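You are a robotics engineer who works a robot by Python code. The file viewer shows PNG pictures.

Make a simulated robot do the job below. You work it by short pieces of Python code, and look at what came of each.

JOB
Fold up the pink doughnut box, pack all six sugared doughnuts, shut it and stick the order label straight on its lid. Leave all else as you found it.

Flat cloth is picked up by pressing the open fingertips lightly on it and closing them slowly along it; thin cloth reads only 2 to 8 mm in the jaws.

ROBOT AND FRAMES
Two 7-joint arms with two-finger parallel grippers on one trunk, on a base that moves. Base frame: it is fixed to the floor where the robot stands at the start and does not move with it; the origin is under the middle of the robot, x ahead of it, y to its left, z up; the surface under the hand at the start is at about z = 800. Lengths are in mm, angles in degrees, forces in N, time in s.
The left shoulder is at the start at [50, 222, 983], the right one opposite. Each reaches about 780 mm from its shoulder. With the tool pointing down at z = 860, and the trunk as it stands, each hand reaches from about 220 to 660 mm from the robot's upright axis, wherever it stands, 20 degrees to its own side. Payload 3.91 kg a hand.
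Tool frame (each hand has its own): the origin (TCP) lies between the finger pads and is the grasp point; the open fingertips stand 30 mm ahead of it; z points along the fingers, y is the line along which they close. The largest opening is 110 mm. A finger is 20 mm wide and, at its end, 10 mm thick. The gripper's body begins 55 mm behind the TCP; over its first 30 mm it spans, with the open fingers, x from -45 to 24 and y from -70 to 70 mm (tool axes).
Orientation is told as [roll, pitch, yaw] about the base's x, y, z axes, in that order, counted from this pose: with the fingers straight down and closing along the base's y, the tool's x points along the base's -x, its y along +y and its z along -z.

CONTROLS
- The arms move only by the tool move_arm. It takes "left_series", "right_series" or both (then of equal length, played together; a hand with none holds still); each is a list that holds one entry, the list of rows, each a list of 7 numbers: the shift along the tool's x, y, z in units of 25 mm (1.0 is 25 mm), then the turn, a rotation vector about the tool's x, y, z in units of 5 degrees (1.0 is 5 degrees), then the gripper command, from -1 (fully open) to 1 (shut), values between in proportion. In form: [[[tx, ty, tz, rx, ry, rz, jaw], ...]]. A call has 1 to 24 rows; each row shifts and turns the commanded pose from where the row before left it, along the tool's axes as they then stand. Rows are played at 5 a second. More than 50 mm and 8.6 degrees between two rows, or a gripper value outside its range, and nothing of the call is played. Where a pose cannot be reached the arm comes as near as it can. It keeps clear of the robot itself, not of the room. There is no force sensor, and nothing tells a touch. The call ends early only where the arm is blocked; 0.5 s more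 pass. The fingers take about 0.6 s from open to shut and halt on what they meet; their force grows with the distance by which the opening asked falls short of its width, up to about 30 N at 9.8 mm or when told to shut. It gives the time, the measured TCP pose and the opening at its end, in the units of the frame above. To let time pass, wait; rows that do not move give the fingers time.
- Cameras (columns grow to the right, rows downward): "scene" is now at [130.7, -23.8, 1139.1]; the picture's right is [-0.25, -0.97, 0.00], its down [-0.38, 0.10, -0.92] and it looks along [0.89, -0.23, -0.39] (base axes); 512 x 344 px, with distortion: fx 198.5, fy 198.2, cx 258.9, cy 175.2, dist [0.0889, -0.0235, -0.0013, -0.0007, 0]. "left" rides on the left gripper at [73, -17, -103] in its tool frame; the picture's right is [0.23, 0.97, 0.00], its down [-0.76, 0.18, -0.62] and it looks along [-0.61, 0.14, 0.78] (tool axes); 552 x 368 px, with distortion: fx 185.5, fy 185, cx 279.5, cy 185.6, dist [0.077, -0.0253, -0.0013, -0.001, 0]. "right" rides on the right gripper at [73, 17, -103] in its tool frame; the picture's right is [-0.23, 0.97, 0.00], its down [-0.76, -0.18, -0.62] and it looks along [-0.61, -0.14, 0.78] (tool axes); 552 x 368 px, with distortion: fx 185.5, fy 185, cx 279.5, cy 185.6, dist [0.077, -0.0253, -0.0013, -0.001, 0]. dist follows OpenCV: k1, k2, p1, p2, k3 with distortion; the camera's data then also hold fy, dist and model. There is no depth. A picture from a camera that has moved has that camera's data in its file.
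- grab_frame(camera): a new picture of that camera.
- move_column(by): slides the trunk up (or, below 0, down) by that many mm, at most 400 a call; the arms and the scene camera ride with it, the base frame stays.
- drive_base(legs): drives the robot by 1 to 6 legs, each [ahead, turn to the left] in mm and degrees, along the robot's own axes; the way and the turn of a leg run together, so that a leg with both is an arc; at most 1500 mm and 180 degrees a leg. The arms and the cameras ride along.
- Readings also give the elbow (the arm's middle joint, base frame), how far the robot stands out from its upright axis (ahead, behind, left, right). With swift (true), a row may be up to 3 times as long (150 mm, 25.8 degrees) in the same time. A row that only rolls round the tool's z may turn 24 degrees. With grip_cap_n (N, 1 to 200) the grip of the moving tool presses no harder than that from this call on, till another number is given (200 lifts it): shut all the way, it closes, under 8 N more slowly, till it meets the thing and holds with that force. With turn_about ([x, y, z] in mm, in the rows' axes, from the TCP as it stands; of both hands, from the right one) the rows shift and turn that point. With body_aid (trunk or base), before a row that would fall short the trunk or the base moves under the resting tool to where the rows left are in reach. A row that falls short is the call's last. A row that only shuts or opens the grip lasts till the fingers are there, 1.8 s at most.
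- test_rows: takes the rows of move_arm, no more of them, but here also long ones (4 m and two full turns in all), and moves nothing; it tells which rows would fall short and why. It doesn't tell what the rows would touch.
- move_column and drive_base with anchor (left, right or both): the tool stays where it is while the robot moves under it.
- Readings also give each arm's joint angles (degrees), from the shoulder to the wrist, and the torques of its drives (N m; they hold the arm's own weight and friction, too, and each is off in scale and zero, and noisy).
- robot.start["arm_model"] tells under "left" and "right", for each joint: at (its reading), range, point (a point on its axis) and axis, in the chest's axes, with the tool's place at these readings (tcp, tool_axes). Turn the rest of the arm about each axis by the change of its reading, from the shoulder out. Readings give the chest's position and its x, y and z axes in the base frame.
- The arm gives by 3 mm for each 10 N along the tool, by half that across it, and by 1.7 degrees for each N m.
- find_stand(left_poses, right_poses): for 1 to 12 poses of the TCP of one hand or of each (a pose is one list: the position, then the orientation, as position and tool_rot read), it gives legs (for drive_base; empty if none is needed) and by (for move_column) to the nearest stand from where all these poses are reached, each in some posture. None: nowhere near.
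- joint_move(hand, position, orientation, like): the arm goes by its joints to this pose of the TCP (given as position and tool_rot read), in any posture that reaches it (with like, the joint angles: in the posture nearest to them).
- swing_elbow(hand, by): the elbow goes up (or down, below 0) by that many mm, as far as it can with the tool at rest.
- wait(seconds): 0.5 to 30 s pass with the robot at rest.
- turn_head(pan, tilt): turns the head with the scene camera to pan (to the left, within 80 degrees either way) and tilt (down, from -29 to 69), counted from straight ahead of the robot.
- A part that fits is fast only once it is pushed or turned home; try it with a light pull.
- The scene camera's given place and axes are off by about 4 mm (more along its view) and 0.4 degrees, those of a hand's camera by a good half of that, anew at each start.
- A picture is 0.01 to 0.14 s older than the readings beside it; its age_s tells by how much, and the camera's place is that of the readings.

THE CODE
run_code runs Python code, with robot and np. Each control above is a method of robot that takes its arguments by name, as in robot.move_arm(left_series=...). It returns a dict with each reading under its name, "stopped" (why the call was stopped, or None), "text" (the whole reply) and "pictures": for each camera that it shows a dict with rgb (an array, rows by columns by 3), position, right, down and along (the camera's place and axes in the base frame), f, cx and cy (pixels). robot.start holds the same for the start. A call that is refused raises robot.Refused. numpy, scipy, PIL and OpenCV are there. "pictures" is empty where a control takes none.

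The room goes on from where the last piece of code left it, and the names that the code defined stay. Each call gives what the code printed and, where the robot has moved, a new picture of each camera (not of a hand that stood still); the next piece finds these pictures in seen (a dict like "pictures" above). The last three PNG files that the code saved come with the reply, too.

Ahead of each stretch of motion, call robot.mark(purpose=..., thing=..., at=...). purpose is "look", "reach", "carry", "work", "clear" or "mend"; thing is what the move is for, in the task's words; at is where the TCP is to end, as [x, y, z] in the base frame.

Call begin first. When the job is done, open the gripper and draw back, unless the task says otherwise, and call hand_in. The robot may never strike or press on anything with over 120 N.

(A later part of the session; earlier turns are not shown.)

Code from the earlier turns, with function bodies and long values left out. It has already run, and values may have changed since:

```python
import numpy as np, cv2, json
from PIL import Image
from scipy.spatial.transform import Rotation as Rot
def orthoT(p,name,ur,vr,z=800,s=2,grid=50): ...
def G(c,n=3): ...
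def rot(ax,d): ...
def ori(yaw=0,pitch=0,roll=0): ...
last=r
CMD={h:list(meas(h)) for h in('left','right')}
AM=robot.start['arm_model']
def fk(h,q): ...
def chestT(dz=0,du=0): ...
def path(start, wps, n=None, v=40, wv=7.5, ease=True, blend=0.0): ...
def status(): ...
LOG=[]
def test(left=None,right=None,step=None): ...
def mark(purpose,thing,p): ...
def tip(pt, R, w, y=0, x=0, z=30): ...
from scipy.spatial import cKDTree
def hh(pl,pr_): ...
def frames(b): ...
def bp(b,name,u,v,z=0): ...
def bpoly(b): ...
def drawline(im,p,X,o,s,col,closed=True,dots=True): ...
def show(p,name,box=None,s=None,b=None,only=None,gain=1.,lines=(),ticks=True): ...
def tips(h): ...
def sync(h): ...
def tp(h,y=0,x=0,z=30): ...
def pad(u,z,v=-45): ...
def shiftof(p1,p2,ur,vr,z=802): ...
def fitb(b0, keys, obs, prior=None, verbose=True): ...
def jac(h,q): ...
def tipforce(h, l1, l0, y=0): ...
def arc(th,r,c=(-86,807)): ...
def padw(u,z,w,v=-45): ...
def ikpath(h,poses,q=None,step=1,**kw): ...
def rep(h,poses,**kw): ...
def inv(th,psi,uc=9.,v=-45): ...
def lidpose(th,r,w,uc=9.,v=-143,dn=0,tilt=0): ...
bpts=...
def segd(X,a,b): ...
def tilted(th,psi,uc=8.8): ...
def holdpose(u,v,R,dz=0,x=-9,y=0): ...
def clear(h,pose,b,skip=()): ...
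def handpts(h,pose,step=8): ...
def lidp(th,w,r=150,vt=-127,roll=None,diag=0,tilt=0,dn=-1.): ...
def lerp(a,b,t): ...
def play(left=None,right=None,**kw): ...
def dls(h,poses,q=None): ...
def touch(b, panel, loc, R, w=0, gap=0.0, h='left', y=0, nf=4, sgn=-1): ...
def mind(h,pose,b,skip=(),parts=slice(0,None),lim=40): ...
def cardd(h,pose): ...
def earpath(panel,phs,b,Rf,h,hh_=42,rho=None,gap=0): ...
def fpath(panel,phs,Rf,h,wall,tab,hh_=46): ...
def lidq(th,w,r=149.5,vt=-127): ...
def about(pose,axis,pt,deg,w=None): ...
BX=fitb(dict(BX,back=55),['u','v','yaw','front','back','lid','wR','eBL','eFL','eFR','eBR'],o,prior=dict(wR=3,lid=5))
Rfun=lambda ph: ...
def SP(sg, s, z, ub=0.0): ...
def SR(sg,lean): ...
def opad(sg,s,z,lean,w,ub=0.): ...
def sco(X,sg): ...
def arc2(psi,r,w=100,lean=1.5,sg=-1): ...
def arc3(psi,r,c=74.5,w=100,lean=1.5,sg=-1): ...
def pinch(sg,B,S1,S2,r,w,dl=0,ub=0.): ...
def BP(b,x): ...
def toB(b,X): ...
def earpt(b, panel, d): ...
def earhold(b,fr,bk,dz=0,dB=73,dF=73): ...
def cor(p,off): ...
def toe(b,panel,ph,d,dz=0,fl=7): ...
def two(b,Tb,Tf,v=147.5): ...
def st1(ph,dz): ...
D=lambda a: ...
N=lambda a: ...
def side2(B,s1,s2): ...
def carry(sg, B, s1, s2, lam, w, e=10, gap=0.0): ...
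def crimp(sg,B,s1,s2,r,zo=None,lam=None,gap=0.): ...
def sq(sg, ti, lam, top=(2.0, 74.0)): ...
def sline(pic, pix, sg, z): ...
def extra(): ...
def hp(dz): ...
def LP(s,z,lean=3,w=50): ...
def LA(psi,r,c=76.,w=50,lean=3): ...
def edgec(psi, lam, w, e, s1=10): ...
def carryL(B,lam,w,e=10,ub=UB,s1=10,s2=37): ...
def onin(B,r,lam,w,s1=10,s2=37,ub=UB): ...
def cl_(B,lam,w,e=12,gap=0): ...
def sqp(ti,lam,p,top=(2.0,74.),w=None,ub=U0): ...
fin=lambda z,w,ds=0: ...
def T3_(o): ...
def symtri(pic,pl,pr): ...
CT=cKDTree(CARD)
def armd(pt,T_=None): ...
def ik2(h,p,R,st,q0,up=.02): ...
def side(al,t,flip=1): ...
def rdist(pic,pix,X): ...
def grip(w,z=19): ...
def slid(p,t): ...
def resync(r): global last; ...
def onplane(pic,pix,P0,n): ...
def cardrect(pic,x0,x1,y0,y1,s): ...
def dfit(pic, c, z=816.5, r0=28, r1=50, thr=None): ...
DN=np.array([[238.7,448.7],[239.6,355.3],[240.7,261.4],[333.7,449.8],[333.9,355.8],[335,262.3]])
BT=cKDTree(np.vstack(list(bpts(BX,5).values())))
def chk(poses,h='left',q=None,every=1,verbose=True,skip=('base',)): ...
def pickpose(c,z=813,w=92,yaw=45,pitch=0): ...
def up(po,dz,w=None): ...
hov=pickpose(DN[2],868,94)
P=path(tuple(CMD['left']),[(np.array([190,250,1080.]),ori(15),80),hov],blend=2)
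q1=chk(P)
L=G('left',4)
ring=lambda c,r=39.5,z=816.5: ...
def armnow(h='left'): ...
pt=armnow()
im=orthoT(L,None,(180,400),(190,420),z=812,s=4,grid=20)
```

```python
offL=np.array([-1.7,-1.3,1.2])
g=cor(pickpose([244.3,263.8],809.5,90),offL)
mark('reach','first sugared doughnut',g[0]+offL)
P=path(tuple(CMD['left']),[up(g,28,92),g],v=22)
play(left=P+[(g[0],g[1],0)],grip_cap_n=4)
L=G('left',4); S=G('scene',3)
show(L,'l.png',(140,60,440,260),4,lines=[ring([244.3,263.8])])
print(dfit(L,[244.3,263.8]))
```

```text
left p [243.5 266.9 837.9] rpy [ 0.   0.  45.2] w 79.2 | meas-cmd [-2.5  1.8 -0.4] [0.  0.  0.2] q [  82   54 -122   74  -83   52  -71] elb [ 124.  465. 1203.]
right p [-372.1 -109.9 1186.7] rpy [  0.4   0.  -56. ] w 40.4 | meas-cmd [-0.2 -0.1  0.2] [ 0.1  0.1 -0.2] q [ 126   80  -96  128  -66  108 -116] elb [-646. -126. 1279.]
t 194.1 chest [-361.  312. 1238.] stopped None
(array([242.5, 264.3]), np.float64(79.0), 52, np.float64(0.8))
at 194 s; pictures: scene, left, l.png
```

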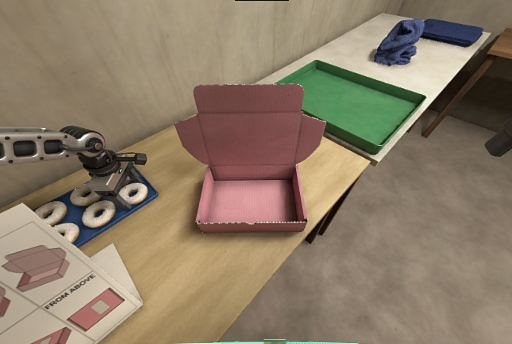

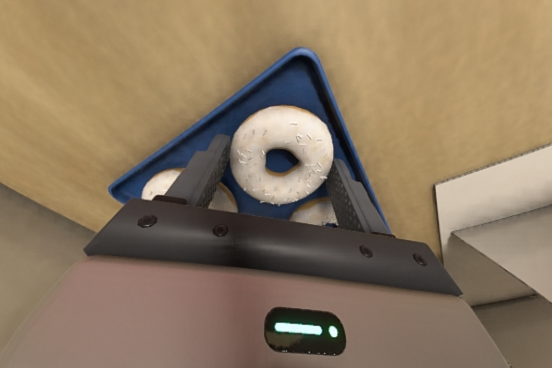

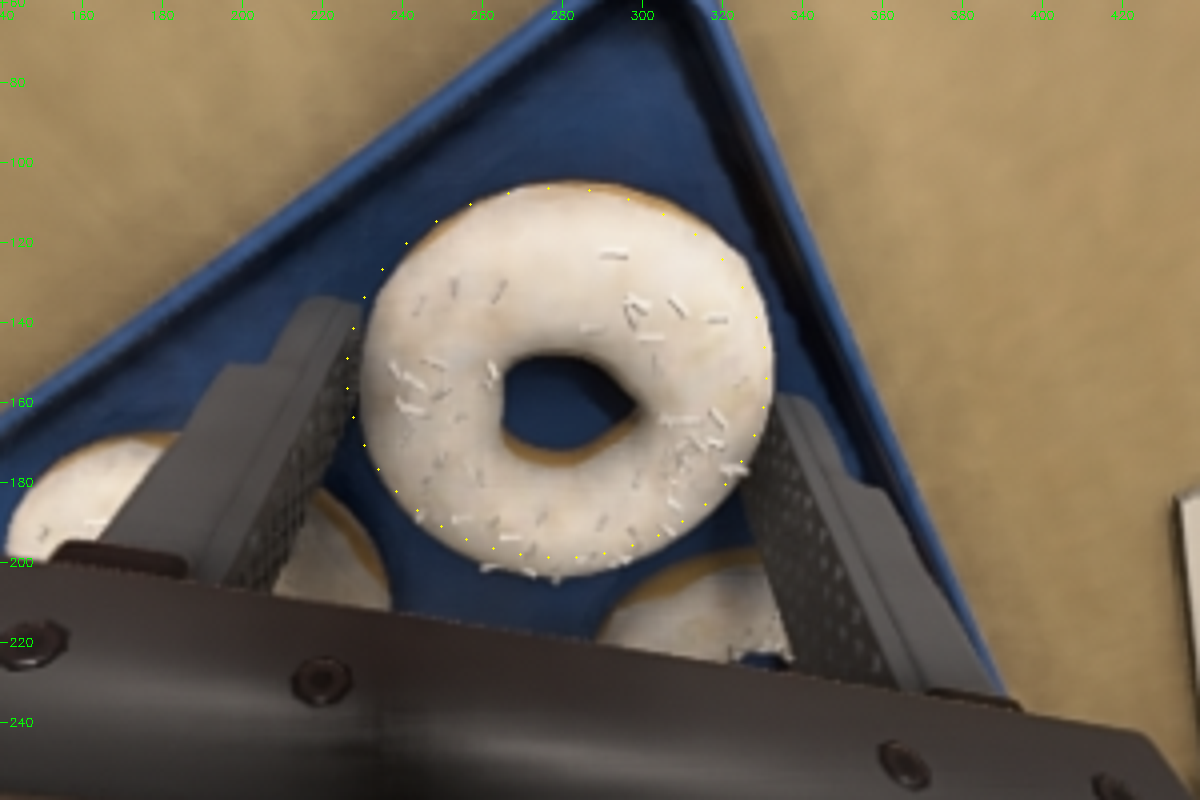

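```python
def dls(h,poses,q=None):
    q=np.array(last[h+'_joint angles'] if q is None else q,float); c,Rc=chestT(); out=[]; rg=np.array(AM[h]['range'])
    for p,R,w in poses:
        for it in range(8):
            a,b,pt=fk(h,q); e=np.r_[(Rc.T@(p-c)-a)/1000,Rot.from_matrix(Rc.T@R@b.T).as_rotvec()]
            J=jac(h,q); q=q+np.degrees(J.T@np.linalg.solve(J@J.T+1e-5*np.eye(6),e))*min(1,0.15/max(np.abs(e).max(),1e-6))
            if it<6:
                n_=np.linalg.svd(J)[2][-1]; g_=np.maximum(0,rg[:,0]+25-q)-np.maximum(0,q-rg[:,1]+25); q=q+n_*np.clip(2*(n_@g_),-3,3)
        out.append((q.copy(),fk(h,q)[2]@Rc.T+c))
    return out
bx=lambda:rot('z',BX['yaw'])[:,0]; by=lambda:rot('z',BX['yaw'])[:,1]
DOFF=np.array([1.5,0,21.4])   # doughnut's centre in the tool frame
def slot(x,y,z=817.5,yaw=0,tx=0,ty=0,w=0,d=None):
    # tx: top of the hand leans to the box's front, ty: to its left
    R=rot(by(),-tx)@rot(bx(),-ty)@ori(BX['yaw']+45+yaw); c=BP(BX,[x,y,0]); c[2]=z
    return (c-R@(DOFF if d is None else d),R,w)
for a in [(43,-83,4,2),(43,-83,4,3),(43,-82,4,2),(-42,-83,-1,2),(-42,-82,0,2),(43,0,4,0),(-42,0,-1,0),(43,82,4,-2),(-42,82,-1,-2)]:
    po=slot(a[0],a[1],tx=a[2],ty=a[3],w=84); H_=toB(BX,np.vstack(handpts('left',po,3)[:4])); lo=H_[H_[:,2]<75]
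    print(a,'finger extent x',lo[:,0].min().round(1),lo[:,0].max().round(1),'y',lo[:,1].min().round(1),lo[:,1].max().round(1),'zmin',H_[:,2].min().round(1),mind('left',po,BX,skip=('base',),lim=9))
def Bp(x,y,z): c=BP(BX,[x,y,0]); c[2]=z; return c
c0=tuple(CMD['left'])
hv=cor(slot(31,-71,858,tx=4,ty=2),offL)
W=[up(c0,45),(np.array([185,262,935.]),ori(38),0),(Bp(0,170,938),ori(15),0),(Bp(12,0,935),lerp(hv,(0,ori(3),0),.4)[1],0),up(hv,35),hv]
P=path(c0,W,v=42,blend=1.0)
Pw=[(a,b_,80) for a,b_,_ in P]
chk(Pw)
```

```text
(43, -83, 4, 2) finger extent x -8.1 90.5 y -129.2 -31.8 zmin 3.1 {'back': 3, 'lid': 3, 'tR': 6, 'iR': 6}
(43, -83, 4, 3) finger extent x -8.2 90.4 y -128.8 -30.6 zmin 2.5 {'back': 3, 'lid': 2, 'tR': 7, 'iR': 6}
(43, -82, 4, 2) finger extent x -8.1 90.5 y -128.2 -30.8 zmin 3.1 {'back': 3, 'lid': 2, 'tR': 7, 'iR': 6}
(-42, -83, -1, 2) finger extent x -88.7 8.2 y -129.2 -31.9 zmin 6.0 {'front': 6, 'tR': 5, 'iR': 4}
(-42, -82, 0, 2) finger extent x -89.0 7.1 y -128.2 -30.8 zmin 5.5 {'front': 6, 'tR': 6, 'iR': 5}
(43, 0, 4, 0) finger extent x -8.2 90.5 y -47.0 49.1 zmin 4.1 {'back': 3, 'lid': 3}
(-42, 0, -1, 0) finger extent x -88.6 8.1 y -47.0 49.1 zmin 6.3 {'front': 7}
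(43, 82, 4, -2) finger extent x -8.2 90.6 y 33.0 130.4 zmin 5.2 {'back': 3, 'lid': 4, 'eBL': 8, 'tL': 4, 'iL': 4}
(-42, 82, -1, -2) finger extent x -88.6 8.2 y 32.9 130.4 zmin 5.1 {'front': 7, 'eFL': 8, 'tL': 5, 'iL': 3}
0 [246. 265. 855.] q [  85   55 -122   76  -83   54  -71] elb [ 126.  469. 1211.] armcard,handcard,armbox,handbox,jmargin,reach (66, 106, 139, 81, 25, 487)
1 [235. 265. 883.] q [  89   58 -122   82  -86   58  -67] elb [ 125.  484. 1225.] armcard,handcard,armbox,handbox,jmargin,reach (74, 108, 140, 78, 25, 467)
2 [210. 263. 913.] q [  94   62 -122   92  -89   62  -65] elb [ 122.  502. 1239.] armcard,handcard,armbox,handbox,jmargin,reach (78, 103, 141, 80, 25, 437)
3 [179. 250. 930.] q [  97   62 -122   99  -91   64  -62] elb [ 121.  503. 1246.] armcard,handcard,armbox,handbox,jmargin,reach (78, 90, 134, 89, 25, 411)
4 [150. 224. 936.] q [  97   58 -121  103  -92   65  -61] elb [ 125.  484. 1249.] armcard,handcard,armbox,handbox,jmargin,reach (83, 95, 117, 74, 26, 397)
5 [122. 194. 937.] q [  97   52 -120  104  -92   65  -60] elb [ 129.  454. 1251.] armcard,handcard,armbox,handbox,jmargin,reach (91, 116, 100, 57, 27, 393)
6 [ 93. 163. 937.] q [  96   46 -119  104  -92   65  -59] elb [ 129.  421. 1251.] armcard,handcard,armbox,handbox,jmargin,reach (104, 143, 80, 40, 28, 393)
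7 [ 65. 131. 938.] q [  95   39 -118  103  -92   65  -59] elb [ 126.  387. 1250.] armcard,handcard,armbox,handbox,jmargin,reach (117, 174, 63, 34, 29, 397)
8 [ 38. 100. 937.] q [  94   33 -117  101  -92   65  -57] elb [ 118.  352. 1247.] armcard,handcard,armbox,handbox,jmargin,reach (129, 207, 58, 32, 30, 405)
9 [ 11.  68. 936.] q [  93   26 -115   97  -92   65  -57] elb [ 106.  318. 1244.] armcard,handcard,armbox,handbox,jmargin,reach (132, 240, 57, 37, 32, 417)
10 [-16.  36. 935.] q [  92   19 -114   93  -91   65  -57] elb [  90.  285. 1239.] armcard,handcard,armbox,handbox,jmargin,reach (138, 275, 56, 35, 33, 433)
11 [-40.   3. 929.] q [  90   12 -113   86  -91   65  -59] elb [  69.  254. 1230.] armcard,handcard,armbox,handbox,jmargin,reach (147, 311, 51, 30, 34, 455)
12 [-58. -27. 914.] q [  87    5 -113   78  -91   64  -60] elb [  47.  228. 1215.] armcard,handcard,armbox,handbox,jmargin,reach (155, 341, 44, 22, 28, 480)
13 [-68. -45. 895.] q [  83    1 -112   72  -93   64  -61] elb [  30.  215. 1196.] armcard,handcard,armbox,handbox,jmargin,reach (156, 358, 38, 15, 24, 498)
14 [-68. -45. 878.] q [  80    1 -111   70  -96   64  -62] elb [  27.  216. 1181.] armcard,handcard,armbox,handbox,jmargin,reach (148, 356, 37, 14, 24, 504)
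min [ 66  90  37  14  24 393] maxreach 504
at 194 s; pictures: none, as the robot has not moved
```

```python
mark('carry','first sugared doughnut into the box',slot(42,-83,820,tx=4,ty=2)[0])
play(left=P)
L=G('left',4); S=G('scene',4)
show(L,'l.png',None,2.4,BX,only=['base','back','iR','tR','front','lid','iL']); show(S,'s.png',(160,100,340,250),6,BX,only=['base','back','iR','tR','front','lid','iL'])
```

```text
STOPPED stopped in row 10 (right hand): the arm was blocked; the commanded pose is now the measured one
time_s: 196.5
left_position: [634.0, -418.4, 938.0]
left_tool_rot: [-0.4, -0.4, 4.5]
left_width: 79.2
left_joint angles: [95.3, 38.5, -117.1, 103.3, -92.0, 65.8, -57.9]
left_joint torques: [11.86, 0.84, 5.63, -0.06, -0.08, 0.05, -0.07]
left_elbow: [735.5, -173.3, 1248.3]
right_position: [173.5, -592.2, 1185.5]
right_tool_rot: [0.4, 0.0, -64.2]
right_width: 40.4
right_joint angles: [126.3, 79.2, -96.2, 128.2, -65.6, 108.1, -116.4]
right_joint torques: [3.96, -3.52, 2.93, -2.36, -0.1, -0.19, 0.0]
right_elbow: [-97.0, -571.6, 1278.4]
left joints allow a turn about the tool's z of: [110.0, -230.0]
trunk travel left (down, up): [-476.0, 6.0]
robot x, y, heading: [247.7, -174.3, -53.3]
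stands out: [488.0, 293.0, 464.0, 574.0]
chest position: [244.5, -175.3, 1233.6]
chest axes: [[0.5993, -0.8005, -0.0001], [0.8005, 0.5993, 0.0001], [0.0, -0.0001, 1.0]]
head pan, tilt: [-0.1, 51.9]
stopped in row 10 (right hand): the arm was blocked; the commanded pose is now the measured one
left p [ 58.7 126.5 938. ] rpy [-0.4 -0.4 12.7] w 79.2 | meas-cmd [126.6 171.1  59.8] [ 3.7  1.4 12.6] q [  95   38 -117  103  -92   66  -58] elb [ 124.  384. 1248.]
right p [-372.3 -111.1 1185.5] rpy [  0.4   0.  -56. ] w 40.4 | meas-cmd [-0.4 -1.3 -1. ] [ 0.1  0.1 -0.2] q [ 126   79  -96  128  -66  108 -116] elb [-643. -129. 1278.]
t 196.5 chest [-361.  312. 1234.] stopped stopped in row 10 (right hand): the arm was blocked; the commanded pose is now the measured one
at 196 s; pictures: scene, left, l.png, s.png
```

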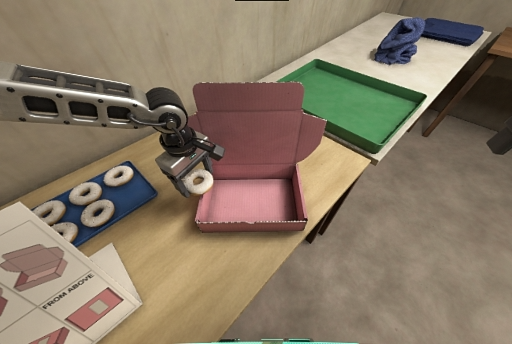

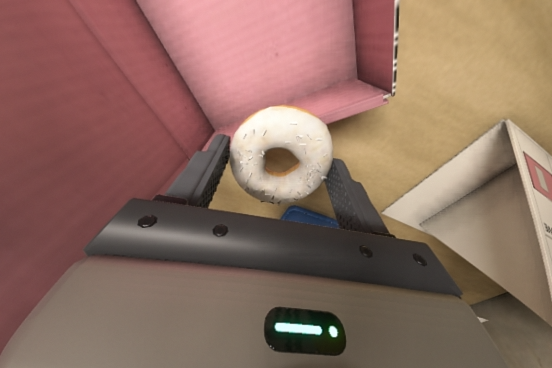

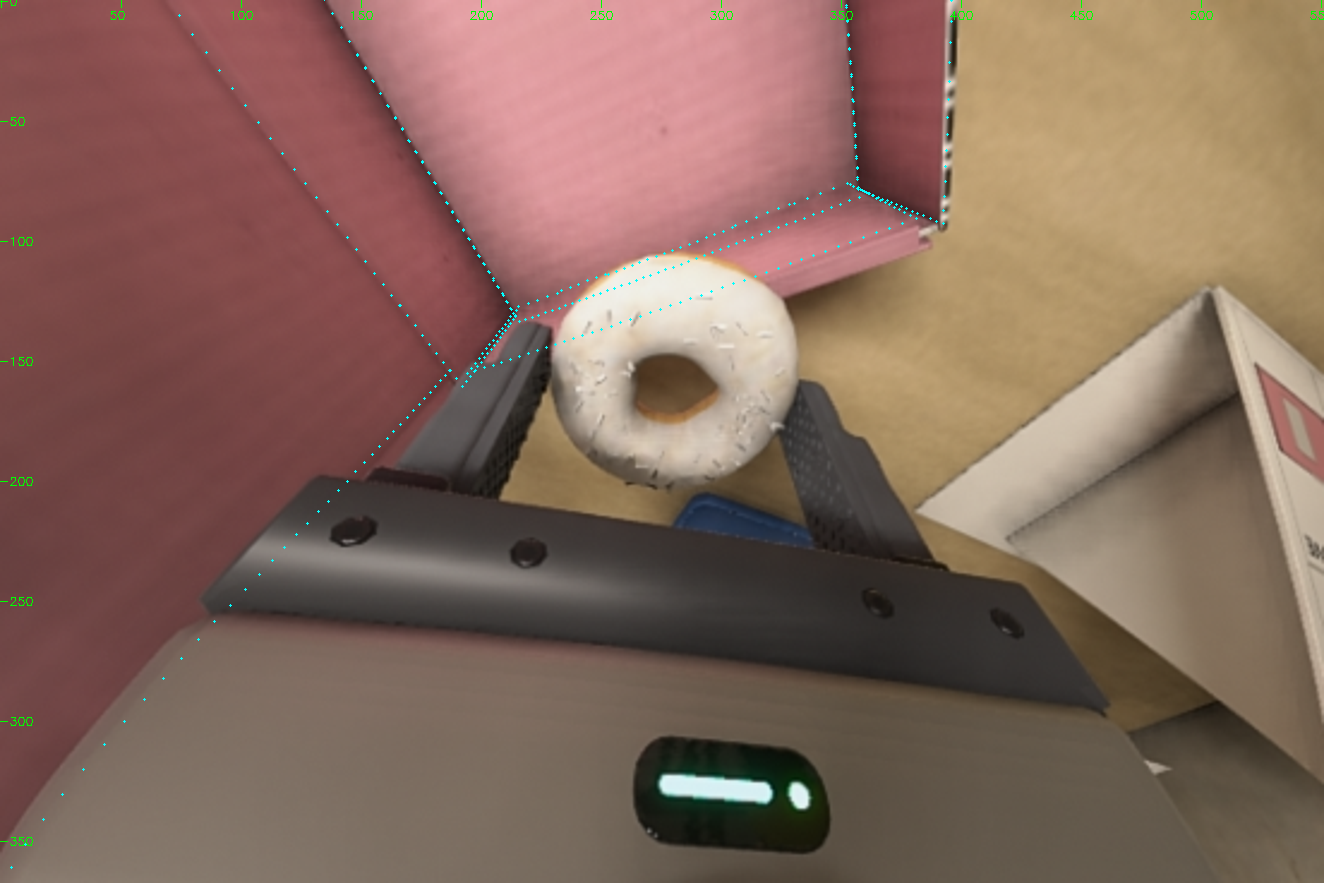

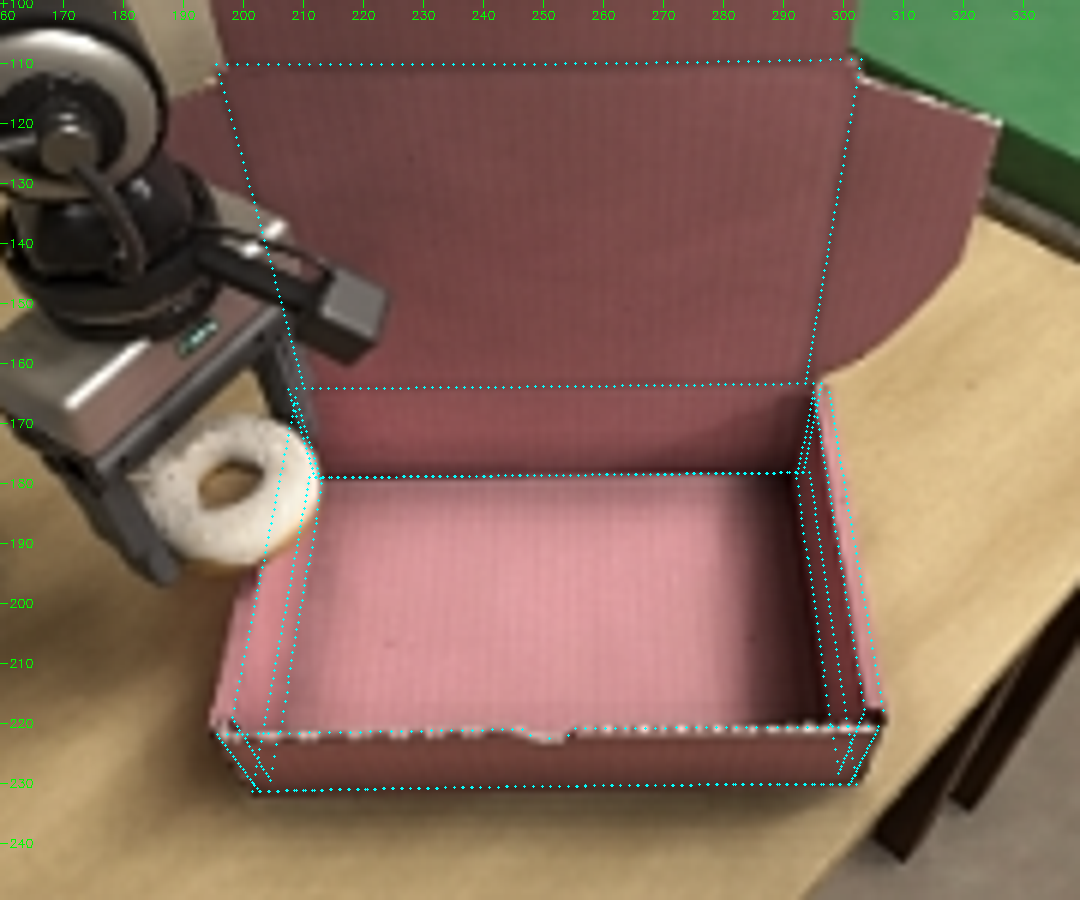

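```python
for l in LOG[-8:]:
    print(l['time_s'],np.round(l['right_position']),l['right_joint angles'],l['right_joint torques'],l['chest position'],l['stopped'])
print(AM['right']['range'])
Rr=G('right',3); show(Rr,'r.png',None,2)
print(armnow('right').round())
```

```text
170.2 [ 357. -817.  933.] [124.5, 79.3, -94.7, 128.2, -66.0, 108.3, -116.4] [4.25, -3.59, 2.87, -2.39, -0.03, -0.13, 0.07] [106.2, -477.0, 982.6] None
173.5 [ 357. -817.  933.] [124.4, 79.4, -94.8, 128.4, -66.2, 108.1, -116.4] [4.83, -3.97, 3.21, -2.43, -0.01, -0.05, 0.07] [105.1, -477.3, 983.8] None
177.1 [ 356. -818. 1186.] [126.2, 79.4, -96.7, 128.4, -66.0, 107.9, -116.6] [5.12, -4.86, 3.39, -2.91, 0.04, 0.0, 0.07] [105.7, -477.5, 1236.9] None
185.6 [  99. -480. 1187.] [126.1, 79.4, -96.4, 128.4, -66.0, 107.9, -116.5] [4.86, -3.7, 3.01, -2.28, -0.03, -0.16, 0.02] [157.9, -62.4, 1236.9] None
187.3 [ 174. -591. 1186.] [126.1, 79.4, -96.5, 128.4, -66.0, 107.8, -116.5] [4.72, -3.93, 3.07, -2.61, 0.02, -0.12, 0.04] [244.8, -175.3, 1236.4] None
190.7 [ 174. -591. 1187.] [126.0, 79.5, -96.5, 128.5, -66.1, 107.7, -116.5] [4.79, -4.36, 3.11, -2.49, -0.07, -0.09, 0.06] [244.7, -174.8, 1238.1] None
194.1 [ 174. -591. 1187.] [126.0, 79.5, -96.5, 128.5, -66.1, 107.7, -116.5] [4.61, -3.96, 3.08, -2.44, -0.04, -0.09, 0.05] [244.7, -174.8, 1238.1] None
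196.5 [ 174. -592. 1186.] [126.3, 79.2, -96.2, 128.2, -65.6, 108.1, -116.4] [3.96, -3.52, 2.93, -2.36, -0.1, -0.19, 0.0] [244.5, -175.3, 1233.6] stopped in row 10 (right hand): the arm was blocked; the commanded pose is now the measured one
[[-66.0, 170.0], [-23.0, 147.0], [-147.0, 147.0], [2.0, 144.0], [-164.0, 164.0], [-115.0, 115.0], [-172.0, 172.0]]
[[-438.  165. 1234.]
 [-484.  119. 1234.]
 [-536.   48. 1243.]
 [-644. -128. 1276.]
 [-558. -135. 1313.]
 [-374. -111. 1376.]
 [-373. -111. 1321.]]
at 196 s; pictures: r.png
```

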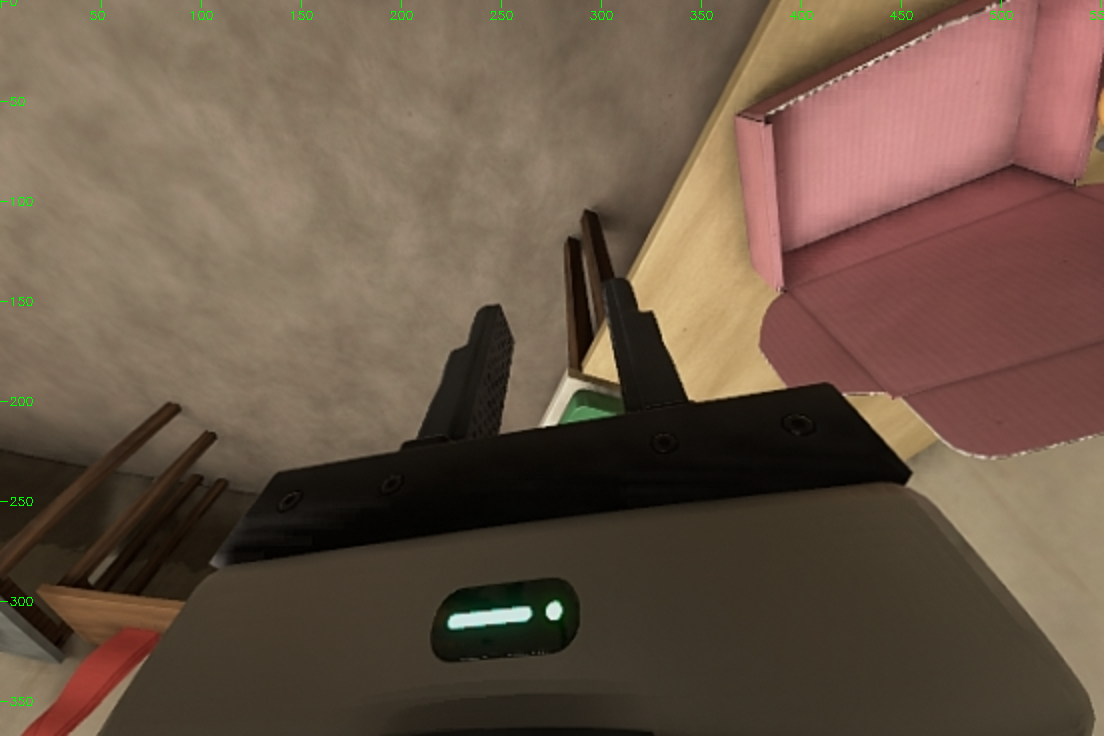

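```python
resync(last); offL=np.zeros(3); offR=np.zeros(3)
CMD['left'][1]=ori(12.7,-.4,-.4)
for tgt,yw in (((-260,-210,1120),-56),((-240,-220,1130),-50),((-230,-240,1130),-50)):
    PR=path(tuple(CMD['right']),[(np.array(tgt,float),ori(yw),40)],v=30)
    o=dls('right',PR); print(tgt,o[-1][0].round(),o[-1][1][3].round(),mind('right',PR[-1],BX,lim=200),[round(hh(slot(x,-83,z,w=84),PR[-1])) for x in(42,-42) for z in (820,920)])
c0=tuple(CMD['left'])
hv=slot(31,-71,858,tx=4,ty=2)
W=[(Bp(12,0,935),lerp(hv,(0,ori(3),0),.4)[1],0),up(hv,35),hv]
P=path(c0,W,v=38,blend=1.0)
chk([(a,b_,80) for a,b_,_ in P])
PR=path(tuple(CMD['right']),[(np.array([-240,-220,1130.]),ori(-50),40)],n=len(P))
test(left=P,right=PR)
```

```text
robot T [-358.  313.    0.] -45.1 stands out [488.0, 293.0, 464.0, 574.0] trunk [-476.0, 6.0] stopped in row 10 (right hand): the arm was blocked; the commanded pose is now the measured one
(-260, -210, 1120) [ 125.   56. -122.  100.  -72.   85. -131.] [-543. -157. 1329.] {'lid': 186, 'flap': 174, 'wR': 144} [154, 108, 164, 130]
(-240, -220, 1130) [ 125.   51. -122.   95.  -70.   85. -139.] [-521. -158. 1338.] {'lid': 174, 'flap': 165, 'wR': 133} [157, 107, 166, 131]
(-230, -240, 1130) [ 123.   49. -122.   88.  -69.   85. -143.] [-507. -159. 1337.] {'lid': 173, 'flap': 166, 'wR': 130} [162, 121, 179, 144]
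0 [ 50. 116. 938.] q [  95   36 -117  103  -92   66  -57] elb [ 123.  370. 1246.] armcard,handcard,armbox,handbox,jmargin,reach (121, 190, 62, 33, 30, 397)
1 [ 32.  95. 937.] q [  94   32 -116  101  -92   66  -57] elb [ 117.  348. 1244.] armcard,handcard,armbox,handbox,jmargin,reach (128, 212, 60, 32, 31, 404)
2 [ 10.  69. 936.] q [  93   26 -115   98  -92   66  -56] elb [ 107.  320. 1241.] armcard,handcard,armbox,handbox,jmargin,reach (129, 239, 59, 38, 32, 414)
3 [-12.  43. 936.] q [  92   20 -114   94  -91   66  -57] elb [  94.  292. 1237.] armcard,handcard,armbox,handbox,jmargin,reach (134, 268, 57, 36, 33, 428)
4 [-32.  16. 932.] q [  91   15 -113   89  -91   66  -58] elb [  79.  266. 1231.] armcard,handcard,armbox,handbox,jmargin,reach (140, 297, 54, 33, 34, 444)
5 [-50. -12. 925.] q [  89    9 -112   83  -91   66  -59] elb [  60.  242. 1222.] armcard,handcard,armbox,handbox,jmargin,reach (149, 327, 49, 27, 32, 465)
6 [-63. -34. 910.] q [  87    4 -112   77  -92   65  -60] elb [  42.  223. 1209.] armcard,handcard,armbox,handbox,jmargin,reach (155, 348, 43, 20, 27, 484)
7 [-70. -46. 893.] q [  83    1 -111   72  -93   65  -61] elb [  30.  214. 1192.] armcard,handcard,armbox,handbox,jmargin,reach (154, 359, 39, 15, 24, 498)
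8 [-70. -46. 879.] q [  81    1 -110   70  -96   65  -62] elb [  27.  215. 1179.] armcard,handcard,armbox,handbox,jmargin,reach (147, 358, 37, 14, 24, 502)
min [121 190  37  14  24 397] maxreach 502
every row is in reach
at 196 s; pictures: scene
```

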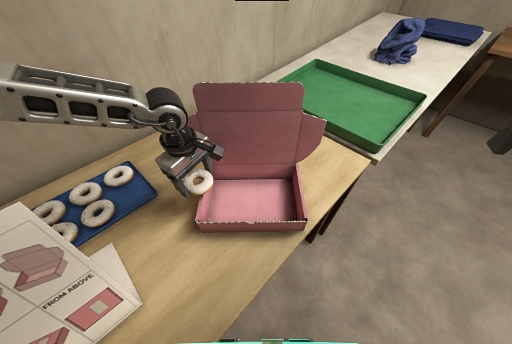

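```python
PR=path(tuple(CMD['right']),[(np.array([-230,-240,1130.]),ori(-50),40)],n=len(P))
mark('carry','first sugared doughnut into the box',slot(42,-83,820,tx=4,ty=2)[0])
play(left=P,right=PR)
L=G('left',4); S=G('scene',4); Rr=G('right',4)
ON=['base','back','iR','tR','front','lid','iL']
show(L,'l.png',None,2.4,BX,only=ON); show(S,'s.png',(160,100,340,250),6,BX,only=ON)
```

```text
left p [-67.7 -47.2 879.4] rpy [-4.2 -1.2  0.3] w 79.2 | meas-cmd [ 1.8 -1.2  0. ] [0.  0.2 0.1] q [  82    0 -113   69  -93   63  -62] elb [  23.  214. 1189.]
right p [-227.5 -237.8 1130.8] rpy [ -0.1   0.3 -49.8] w 40.4 | meas-cmd [2.5 2.2 0.8] [0.2 0.3 0.2] q [ 109   52 -101   88  -78   94 -140] elb [-506. -172. 1296.]
t 198.7 chest [-361.  313. 1235.] stopped None
at 199 s; pictures: scene, right, left, l.png, s.png
```

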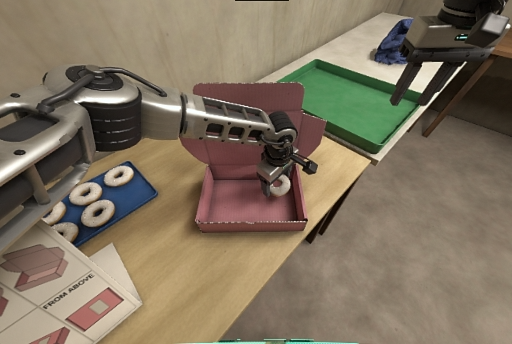

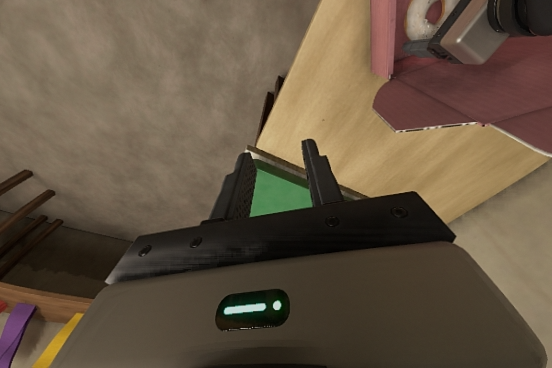

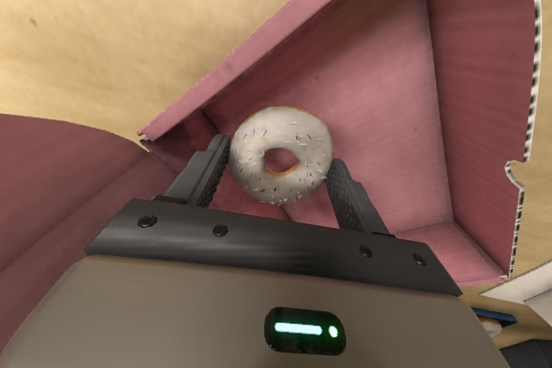

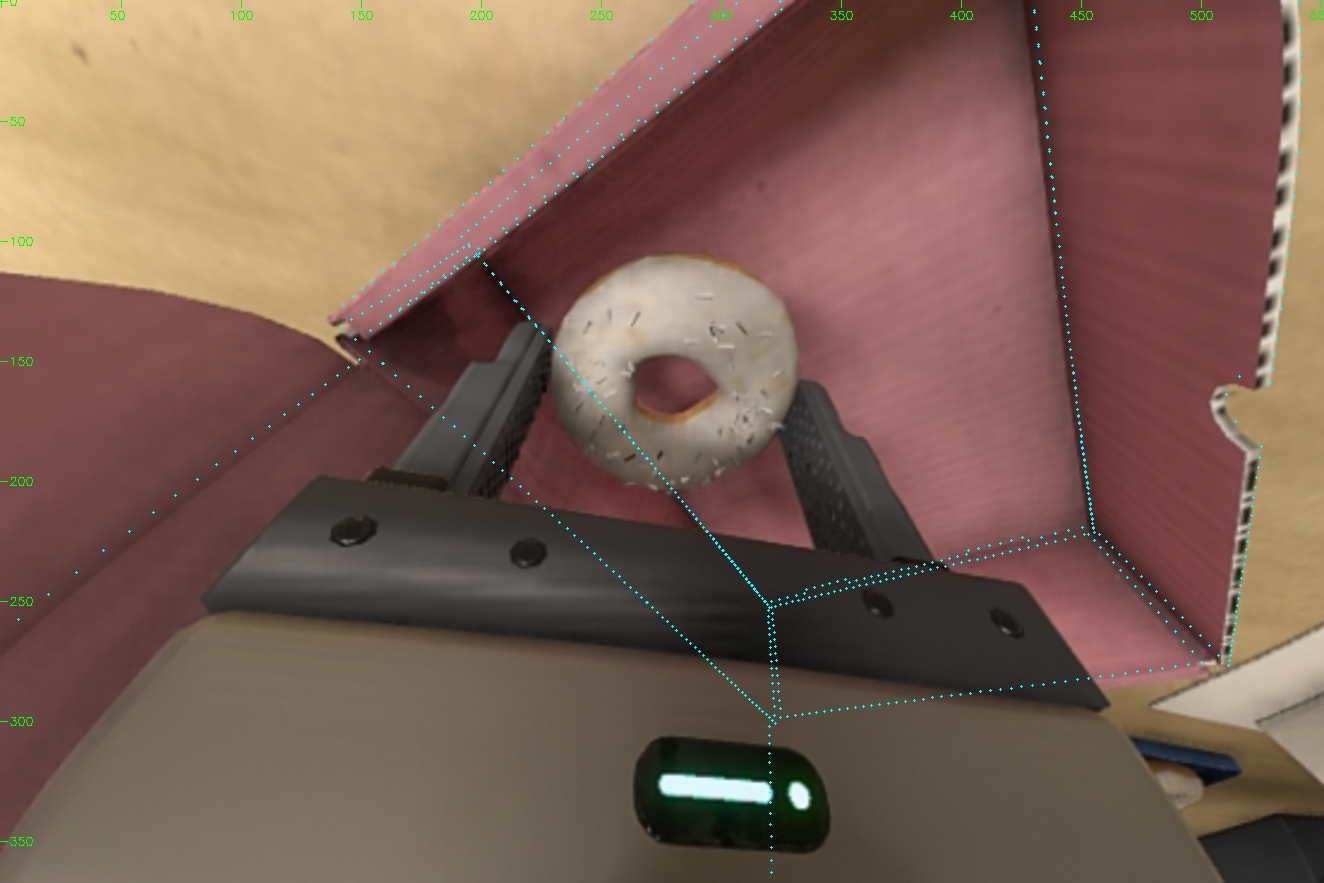

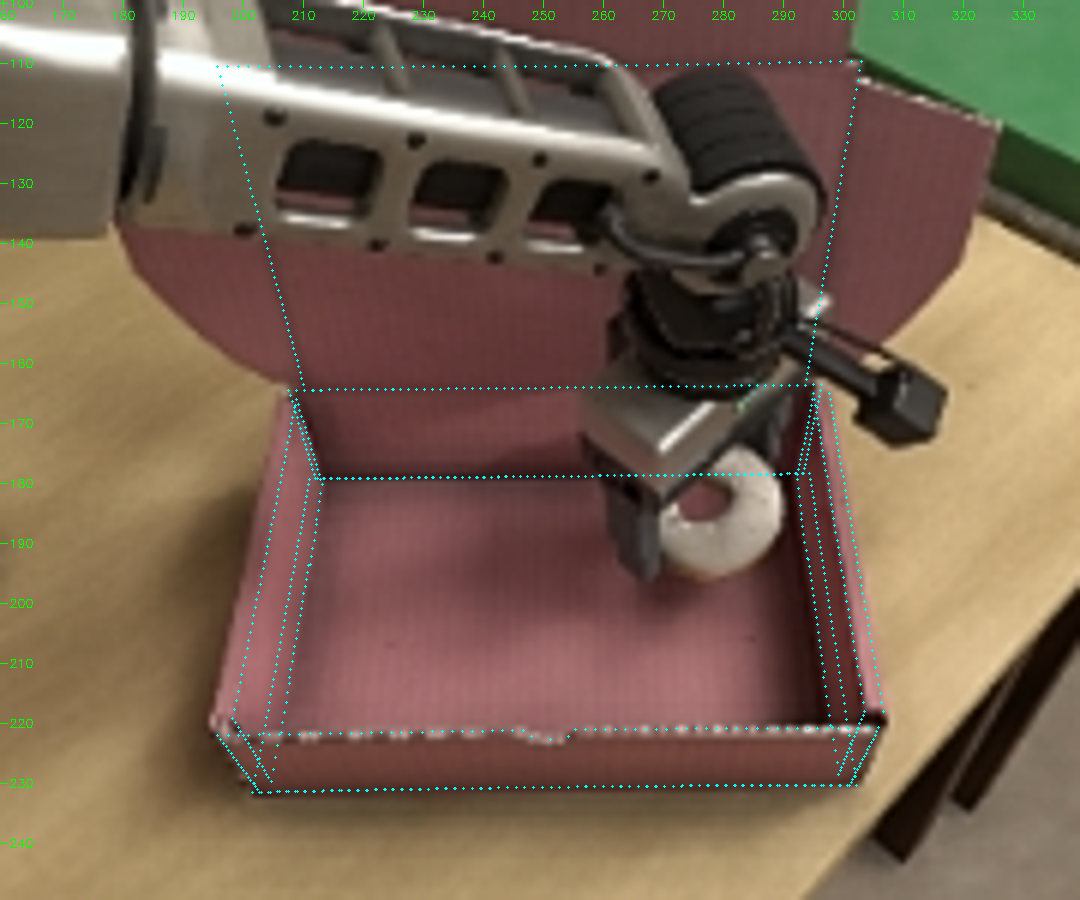

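```python
offL=np.array([.7,-.6,0]); offR=np.array([1.5,1.3,.5])
g=cor(slot(42.5,-83,819.8,tx=4,ty=2),offL); g1=cor(slot(40,-80.5,830,tx=4,ty=2),offL)
P=path(tuple(CMD['left']),[g1,g],v=16,blend=.5)
play(left=P+[(g[0],g[1],84.5)])
L=G('left',4); S=G('scene',4); Rr=G('right',4)
cB=BP(BX,[42.5,-83,0])
show(L,'l.png',(100,40,460,280),3.6,BX,only=ON,lines=[ring(cB)],gain=1.3); show(Rr,'r.png',(340,0,552,140),6,BX,only=ON,lines=[ring(cB)],gain=1.3)
```

```text
left p [-68.5 -62.4 843.4] rpy [-4.1 -1.3  0.3] w 84.1 | meas-cmd [ 2.1 -0.5  2.2] [0.1 0.1 0.1] q [  77   -5 -114   58  -93   61  -67] elb [   1.  199. 1161.]
right p [-227.8 -237.7 1131.1] rpy [ -0.1   0.2 -49.8] w 40.4 | meas-cmd [2.2 2.3 1.1] [0.1 0.2 0.2] q [ 109   52 -101   88  -78   94 -140] elb [-506. -172. 1296.]
t 200.4 chest [-361.  313. 1235.] stopped None
at 200 s; pictures: scene, left, l.png, r.png
```

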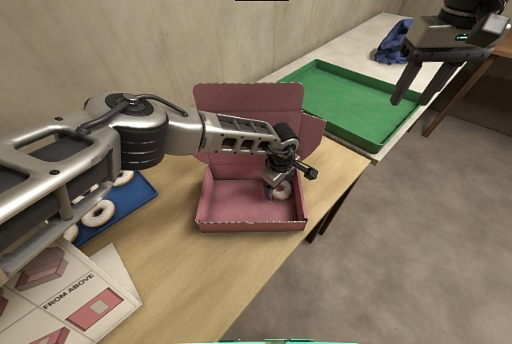

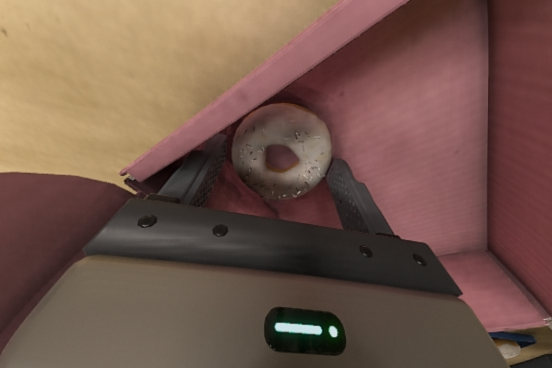

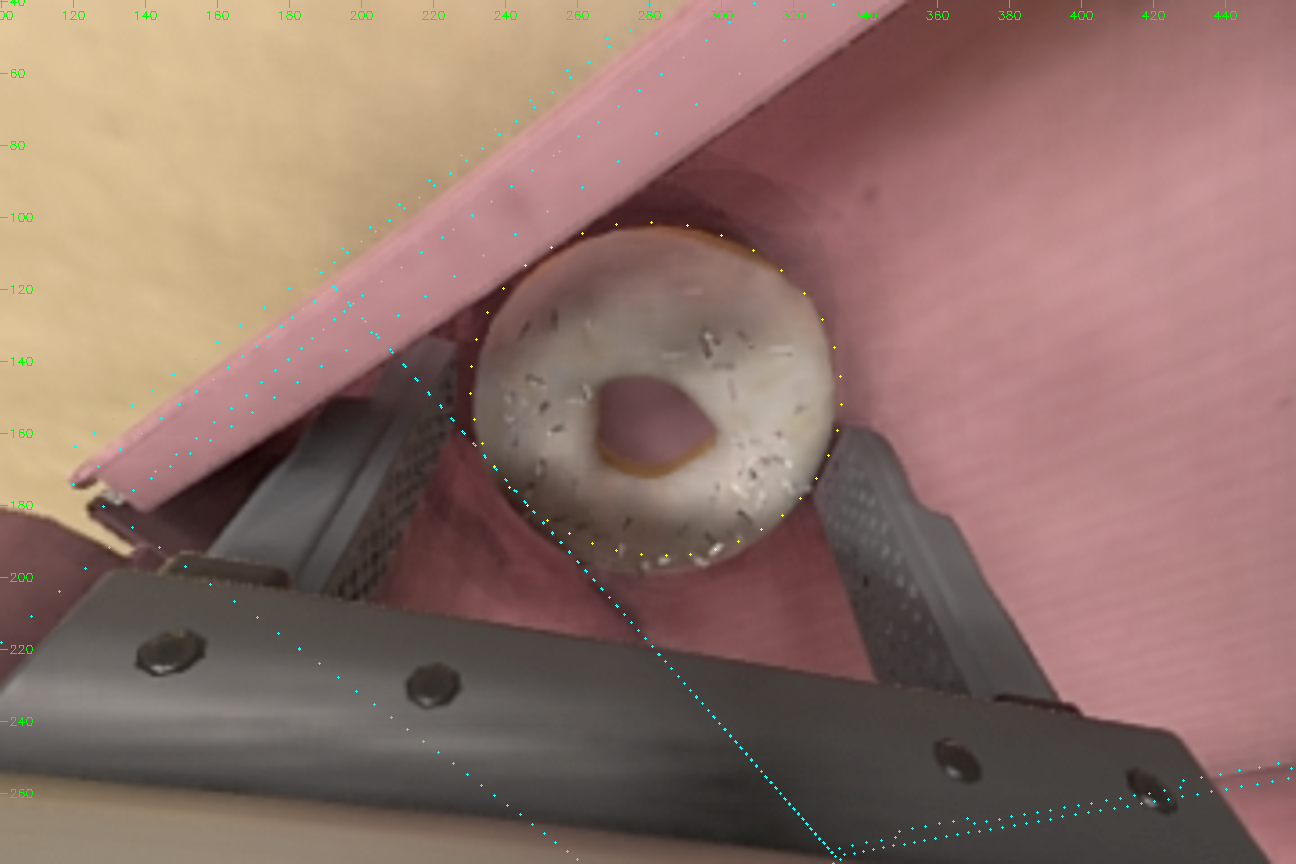

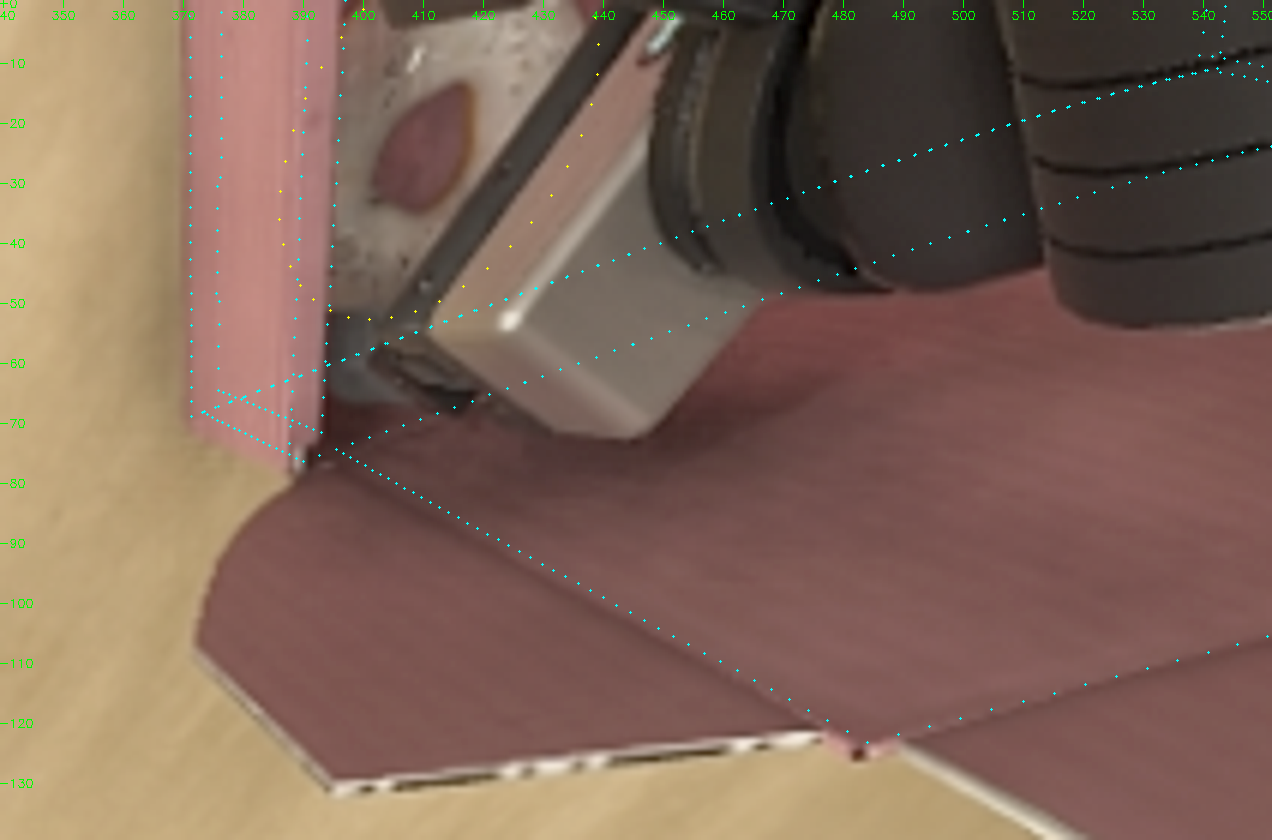

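```python
DN0=DN.copy(); DN=DN0+[3.2,2.3]
def back_path(dn,yaw=45,pitch=0,zt=850,v=42):
    c0=tuple(CMD['left']); xb=toB(BX,c0[0])[0]; a=(c0[0]-c0[1][:,2]*30,c0[1],c0[2])
    hov=cor(pickpose(dn,zt,92,yaw,pitch),offL)
    W=[(Bp(np.clip(xb[0],-25,20),np.clip(xb[1]+12,-60,75),915),ori(3),c0[2]),(Bp(0,170,925),ori(15),88),(np.array([185,262,915.]),ori(38,pitch*.7),92)]
    if dn[1]>300: W[-1]=(np.array([190,265,912.]),ori(36,pitch*.5),92)
    W+=[hov]
    return path(c0,[a],n=2,ease=False)+path(a,W,v=v,blend=.9)
P=back_path(DN[5]); q1=chk(P)
_=chk(path(P[-1],[pickpose(DN[5],809)]),q=q1,every=9)
test(left=P+[pickpose(DN[5],809)])
```

```text
0 [-71. -61. 856.] q [  75   -3 -108   61  -98   65  -66] elb [   7.  208. 1154.] armcard,handcard,armbox,handbox,jmargin,reach (148, 371, 26, 3, 20, 526)
1 [-71. -60. 871.] q [  75   -2 -104   63 -101   68  -65] elb [  13.  212. 1155.] armcard,handcard,armbox,handbox,jmargin,reach (143, 371, 28, 5, 21, 519)
2 [-71. -51. 885.] q [  76    0 -102   67 -101   71  -64] elb [  22.  217. 1160.] armcard,handcard,armbox,handbox,jmargin,reach (138, 365, 31, 10, 23, 511)
3 [-65. -31. 906.] q [  78    4 -101   72  -98   75  -61] elb [  38.  229. 1171.] armcard,handcard,armbox,handbox,jmargin,reach (131, 346, 34, 18, 27, 496)
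4 [-45.  -2. 917.] q [  80   11 -101   81  -98   76  -58] elb [  64.  255. 1180.] armcard,handcard,armbox,handbox,jmargin,reach (112, 315, 41, 25, 34, 471)
5 [-19.  30. 919.] q [  81   19 -102   88  -99   75  -56] elb [  87.  288. 1185.] armcard,handcard,armbox,handbox,jmargin,reach (93, 280, 45, 28, 40, 449)
6 [  8.  62. 920.] q [  81   26 -102   93  -99   75  -56] elb [ 104.  323. 1189.] armcard,handcard,armbox,handbox,jmargin,reach (82, 246, 49, 31, 40, 431)
7 [ 34.  94. 922.] q [  82   34 -103   98  -99   74  -57] elb [ 117.  358. 1194.] armcard,handcard,armbox,handbox,jmargin,reach (80, 213, 53, 18, 41, 415)
8 [ 61. 126. 924.] q [  82   41 -103  101 -100   73  -59] elb [ 125.  394. 1199.] armcard,handcard,armbox,handbox,jmargin,reach (78, 180, 58, 20, 42, 403)
9 [ 88. 157. 924.] q [  83   47 -104  103  -99   73  -60] elb [ 128.  429. 1203.] armcard,handcard,armbox,handbox,jmargin,reach (71, 149, 74, 23, 41, 397)
10 [116. 188. 921.] q [  82   54 -104  103  -99   72  -60] elb [ 127.  461. 1205.] armcard,handcard,armbox,handbox,jmargin,reach (63, 122, 88, 49, 41, 397)
11 [145. 218. 919.] q [  82   59 -104  102  -99   71  -61] elb [ 124.  489. 1207.] armcard,handcard,armbox,handbox,jmargin,reach (58, 103, 103, 68, 42, 401)
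12 [174. 246. 916.] q [  82   63 -104   99  -97   70  -62] elb [ 119.  510. 1209.] armcard,handcard,armbox,handbox,jmargin,reach (57, 93, 124, 90, 43, 411)
13 [208. 261. 909.] q [  81   64 -104   92  -95   68  -66] elb [ 118.  513. 1207.] armcard,handcard,armbox,handbox,jmargin,reach (65, 102, 138, 81, 43, 436)
14 [248. 263. 900.] q [  80   61 -103   80  -91   67  -73] elb [ 121.  498. 1202.] armcard,handcard,armbox,handbox,jmargin,reach (76, 120, 149, 83, 44, 473)
15 [289. 264. 891.] q [  78   56 -102   67  -87   67  -81] elb [ 124.  474. 1193.] armcard,handcard,armbox,handbox,jmargin,reach (78, 143, 165, 104, 45, 512)
16 [321. 265. 884.] q [  76   50 -101   53  -84   67  -89] elb [ 125.  447. 1182.] armcard,handcard,armbox,handbox,jmargin,reach (69, 167, 183, 128, 46, 543)
17 [338. 265. 880.] q [  75   47 -100   44  -82   68  -93] elb [ 124.  429. 1175.] armcard,handcard,armbox,handbox,jmargin,reach (62, 179, 193, 140, 42, 558)
min [ 57  93  26   3  20 397] maxreach 558
0 [338. 265. 871.] q [  74   46 -100   42  -81   67  -94] elb [ 123.  424. 1170.] armcard,handcard,armbox,handbox,jmargin,reach (57, 177, 192, 140, 40, 561)
2 [338. 265. 839.] q [ 69  41 -99  33 -79  65 -99] elb [ 116.  404. 1149.] armcard,handcard,armbox,handbox,jmargin,reach (34, 173, 189, 140, 31, 573)
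min [ 34 173 189 140  31 561] maxreach 573
every row is in reach
at 200 s; pictures: scene
```

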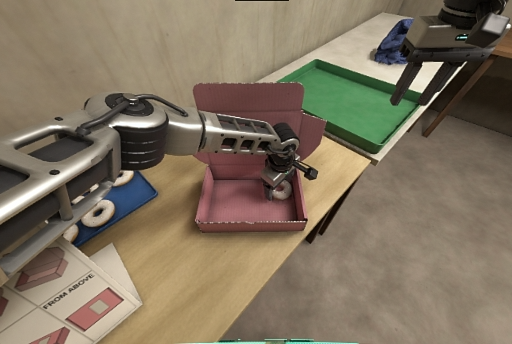

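```python
def back_path(dn,yaw=45,pitch=0,zt=850,v=44):
    c0=tuple(CMD['left']); xb=toB(BX,c0[0])[0]; a=(c0[0]-c0[1][:,2]*30,c0[1],c0[2])
    hov=cor(pickpose(dn,zt,92,yaw,pitch),offL)
    W=[(Bp(np.clip(xb[0],-25,20),np.clip(xb[1]+12,-60,75),925),ori(3),c0[2]),(Bp(0,170,932),ori(15),88),(np.array([185,262,922.]),ori(38,pitch*.7),92)]
    if dn[1]>300: W[-1]=(np.array([190,262,922.]),ori(36,pitch*.5),92)
    W+=[hov]
    return path(c0,[a],n=2,ease=False)+path(a,W,v=v,blend=.9)
def look(c):
    global L,S
    L=G('left',4); S=G('scene',2)
    f=dfit(L,c); f=dfit(L,f[0]); print('doughnut',f,'arm-card',round(armd(armnow())))
    show(L,'l.png',(140,20,440,240),4,lines=[ring(f[0])]); return f[0]
P=back_path(DN[5])
mark('reach','second sugared doughnut',pickpose(DN[5],809)[0])
play(left=P)
c=look(DN[5])
```

```text
STOPPED stopped in row 8 (right hand): the arm was blocked; the commanded pose is now the measured one
time_s: 203.2
left_position: [551.2, -496.1, 940.5]
left_tool_rot: [-0.3, 0.0, -0.3]
left_width: 87.4
left_joint angles: [91.1, 18.6, -112.8, 90.8, -89.4, 67.3, -55.2]
left_joint torques: [12.85, 1.11, 5.75, -0.19, -0.1, 0.04, -0.05]
left_elbow: [685.0, -267.5, 1237.1]
right_position: [298.4, -738.2, 1140.8]
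right_tool_rot: [-0.1, 0.2, -58.0]
right_width: 40.4
right_joint angles: [110.0, 52.0, -102.1, 88.1, -77.9, 94.3, -139.8]
right_joint torques: [10.35, -1.94, 4.59, -1.87, -0.02, -0.06, 0.04]
right_elbow: [32.2, -630.3, 1307.8]
left joints allow a turn about the tool's z of: [110.0, -240.0]
trunk travel left (down, up): [-485.0, -2.0]
robot x, y, heading: [247.6, -174.3, -53.3]
stands out: [532.0, 293.0, 367.0, 511.0]
chest position: [245.5, -176.8, 1243.1]
chest axes: [[0.5993, -0.8005, -0.0003], [0.8005, 0.5993, 0.0], [0.0002, -0.0002, 1.0]]
head pan, tilt: [-0.1, 51.9]
stopped in row 8 (right hand): the arm was blocked; the commanded pose is now the measured one
left p [-12.2  37.8 940.5] rpy [-0.3  0.   7.9] w 87.4 | meas-cmd [-349.7 -227.4   60.5] [ -0.3  -0.1 -37.1] q [  91   19 -113   91  -89   67  -55] elb [  88.  283. 1237.]
right p [-227.9 -237.8 1140.8] rpy [ -0.1   0.2 -49.8] w 40.4 | meas-cmd [ 2.1  2.2 10.8] [0.1 0.2 0.2] q [ 110   52 -102   88  -78   94 -140] elb [-507. -169. 1308.]
t 203.2 chest [-360.  310. 1243.] stopped stopped in row 8 (right hand): the arm was blocked; the commanded pose is now the measured one
Traceback (most recent call last):
  File "code147", line 17, in <module>
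    c=look(DN[5])
  File "code147", line 12, in look
    f=dfit(L,c); f=dfit(L,f[0]); print('doughnut',f,'arm-card',round(armd(armnow())))
  File "code130", line 16, in dfit
    out=np.array(out); d=np.c_[out,np.full(len(out),z)]-o; d/=np.linalg.norm(d,axis=1)[:,None]
                         ~~~~~~~~~~~~~~~~~~~~~~~~~~~~~~^~
ValueError: operands could not be broadcast together with shapes (0,2) (3,)
at 203 s; pictures: scene, right, left
```

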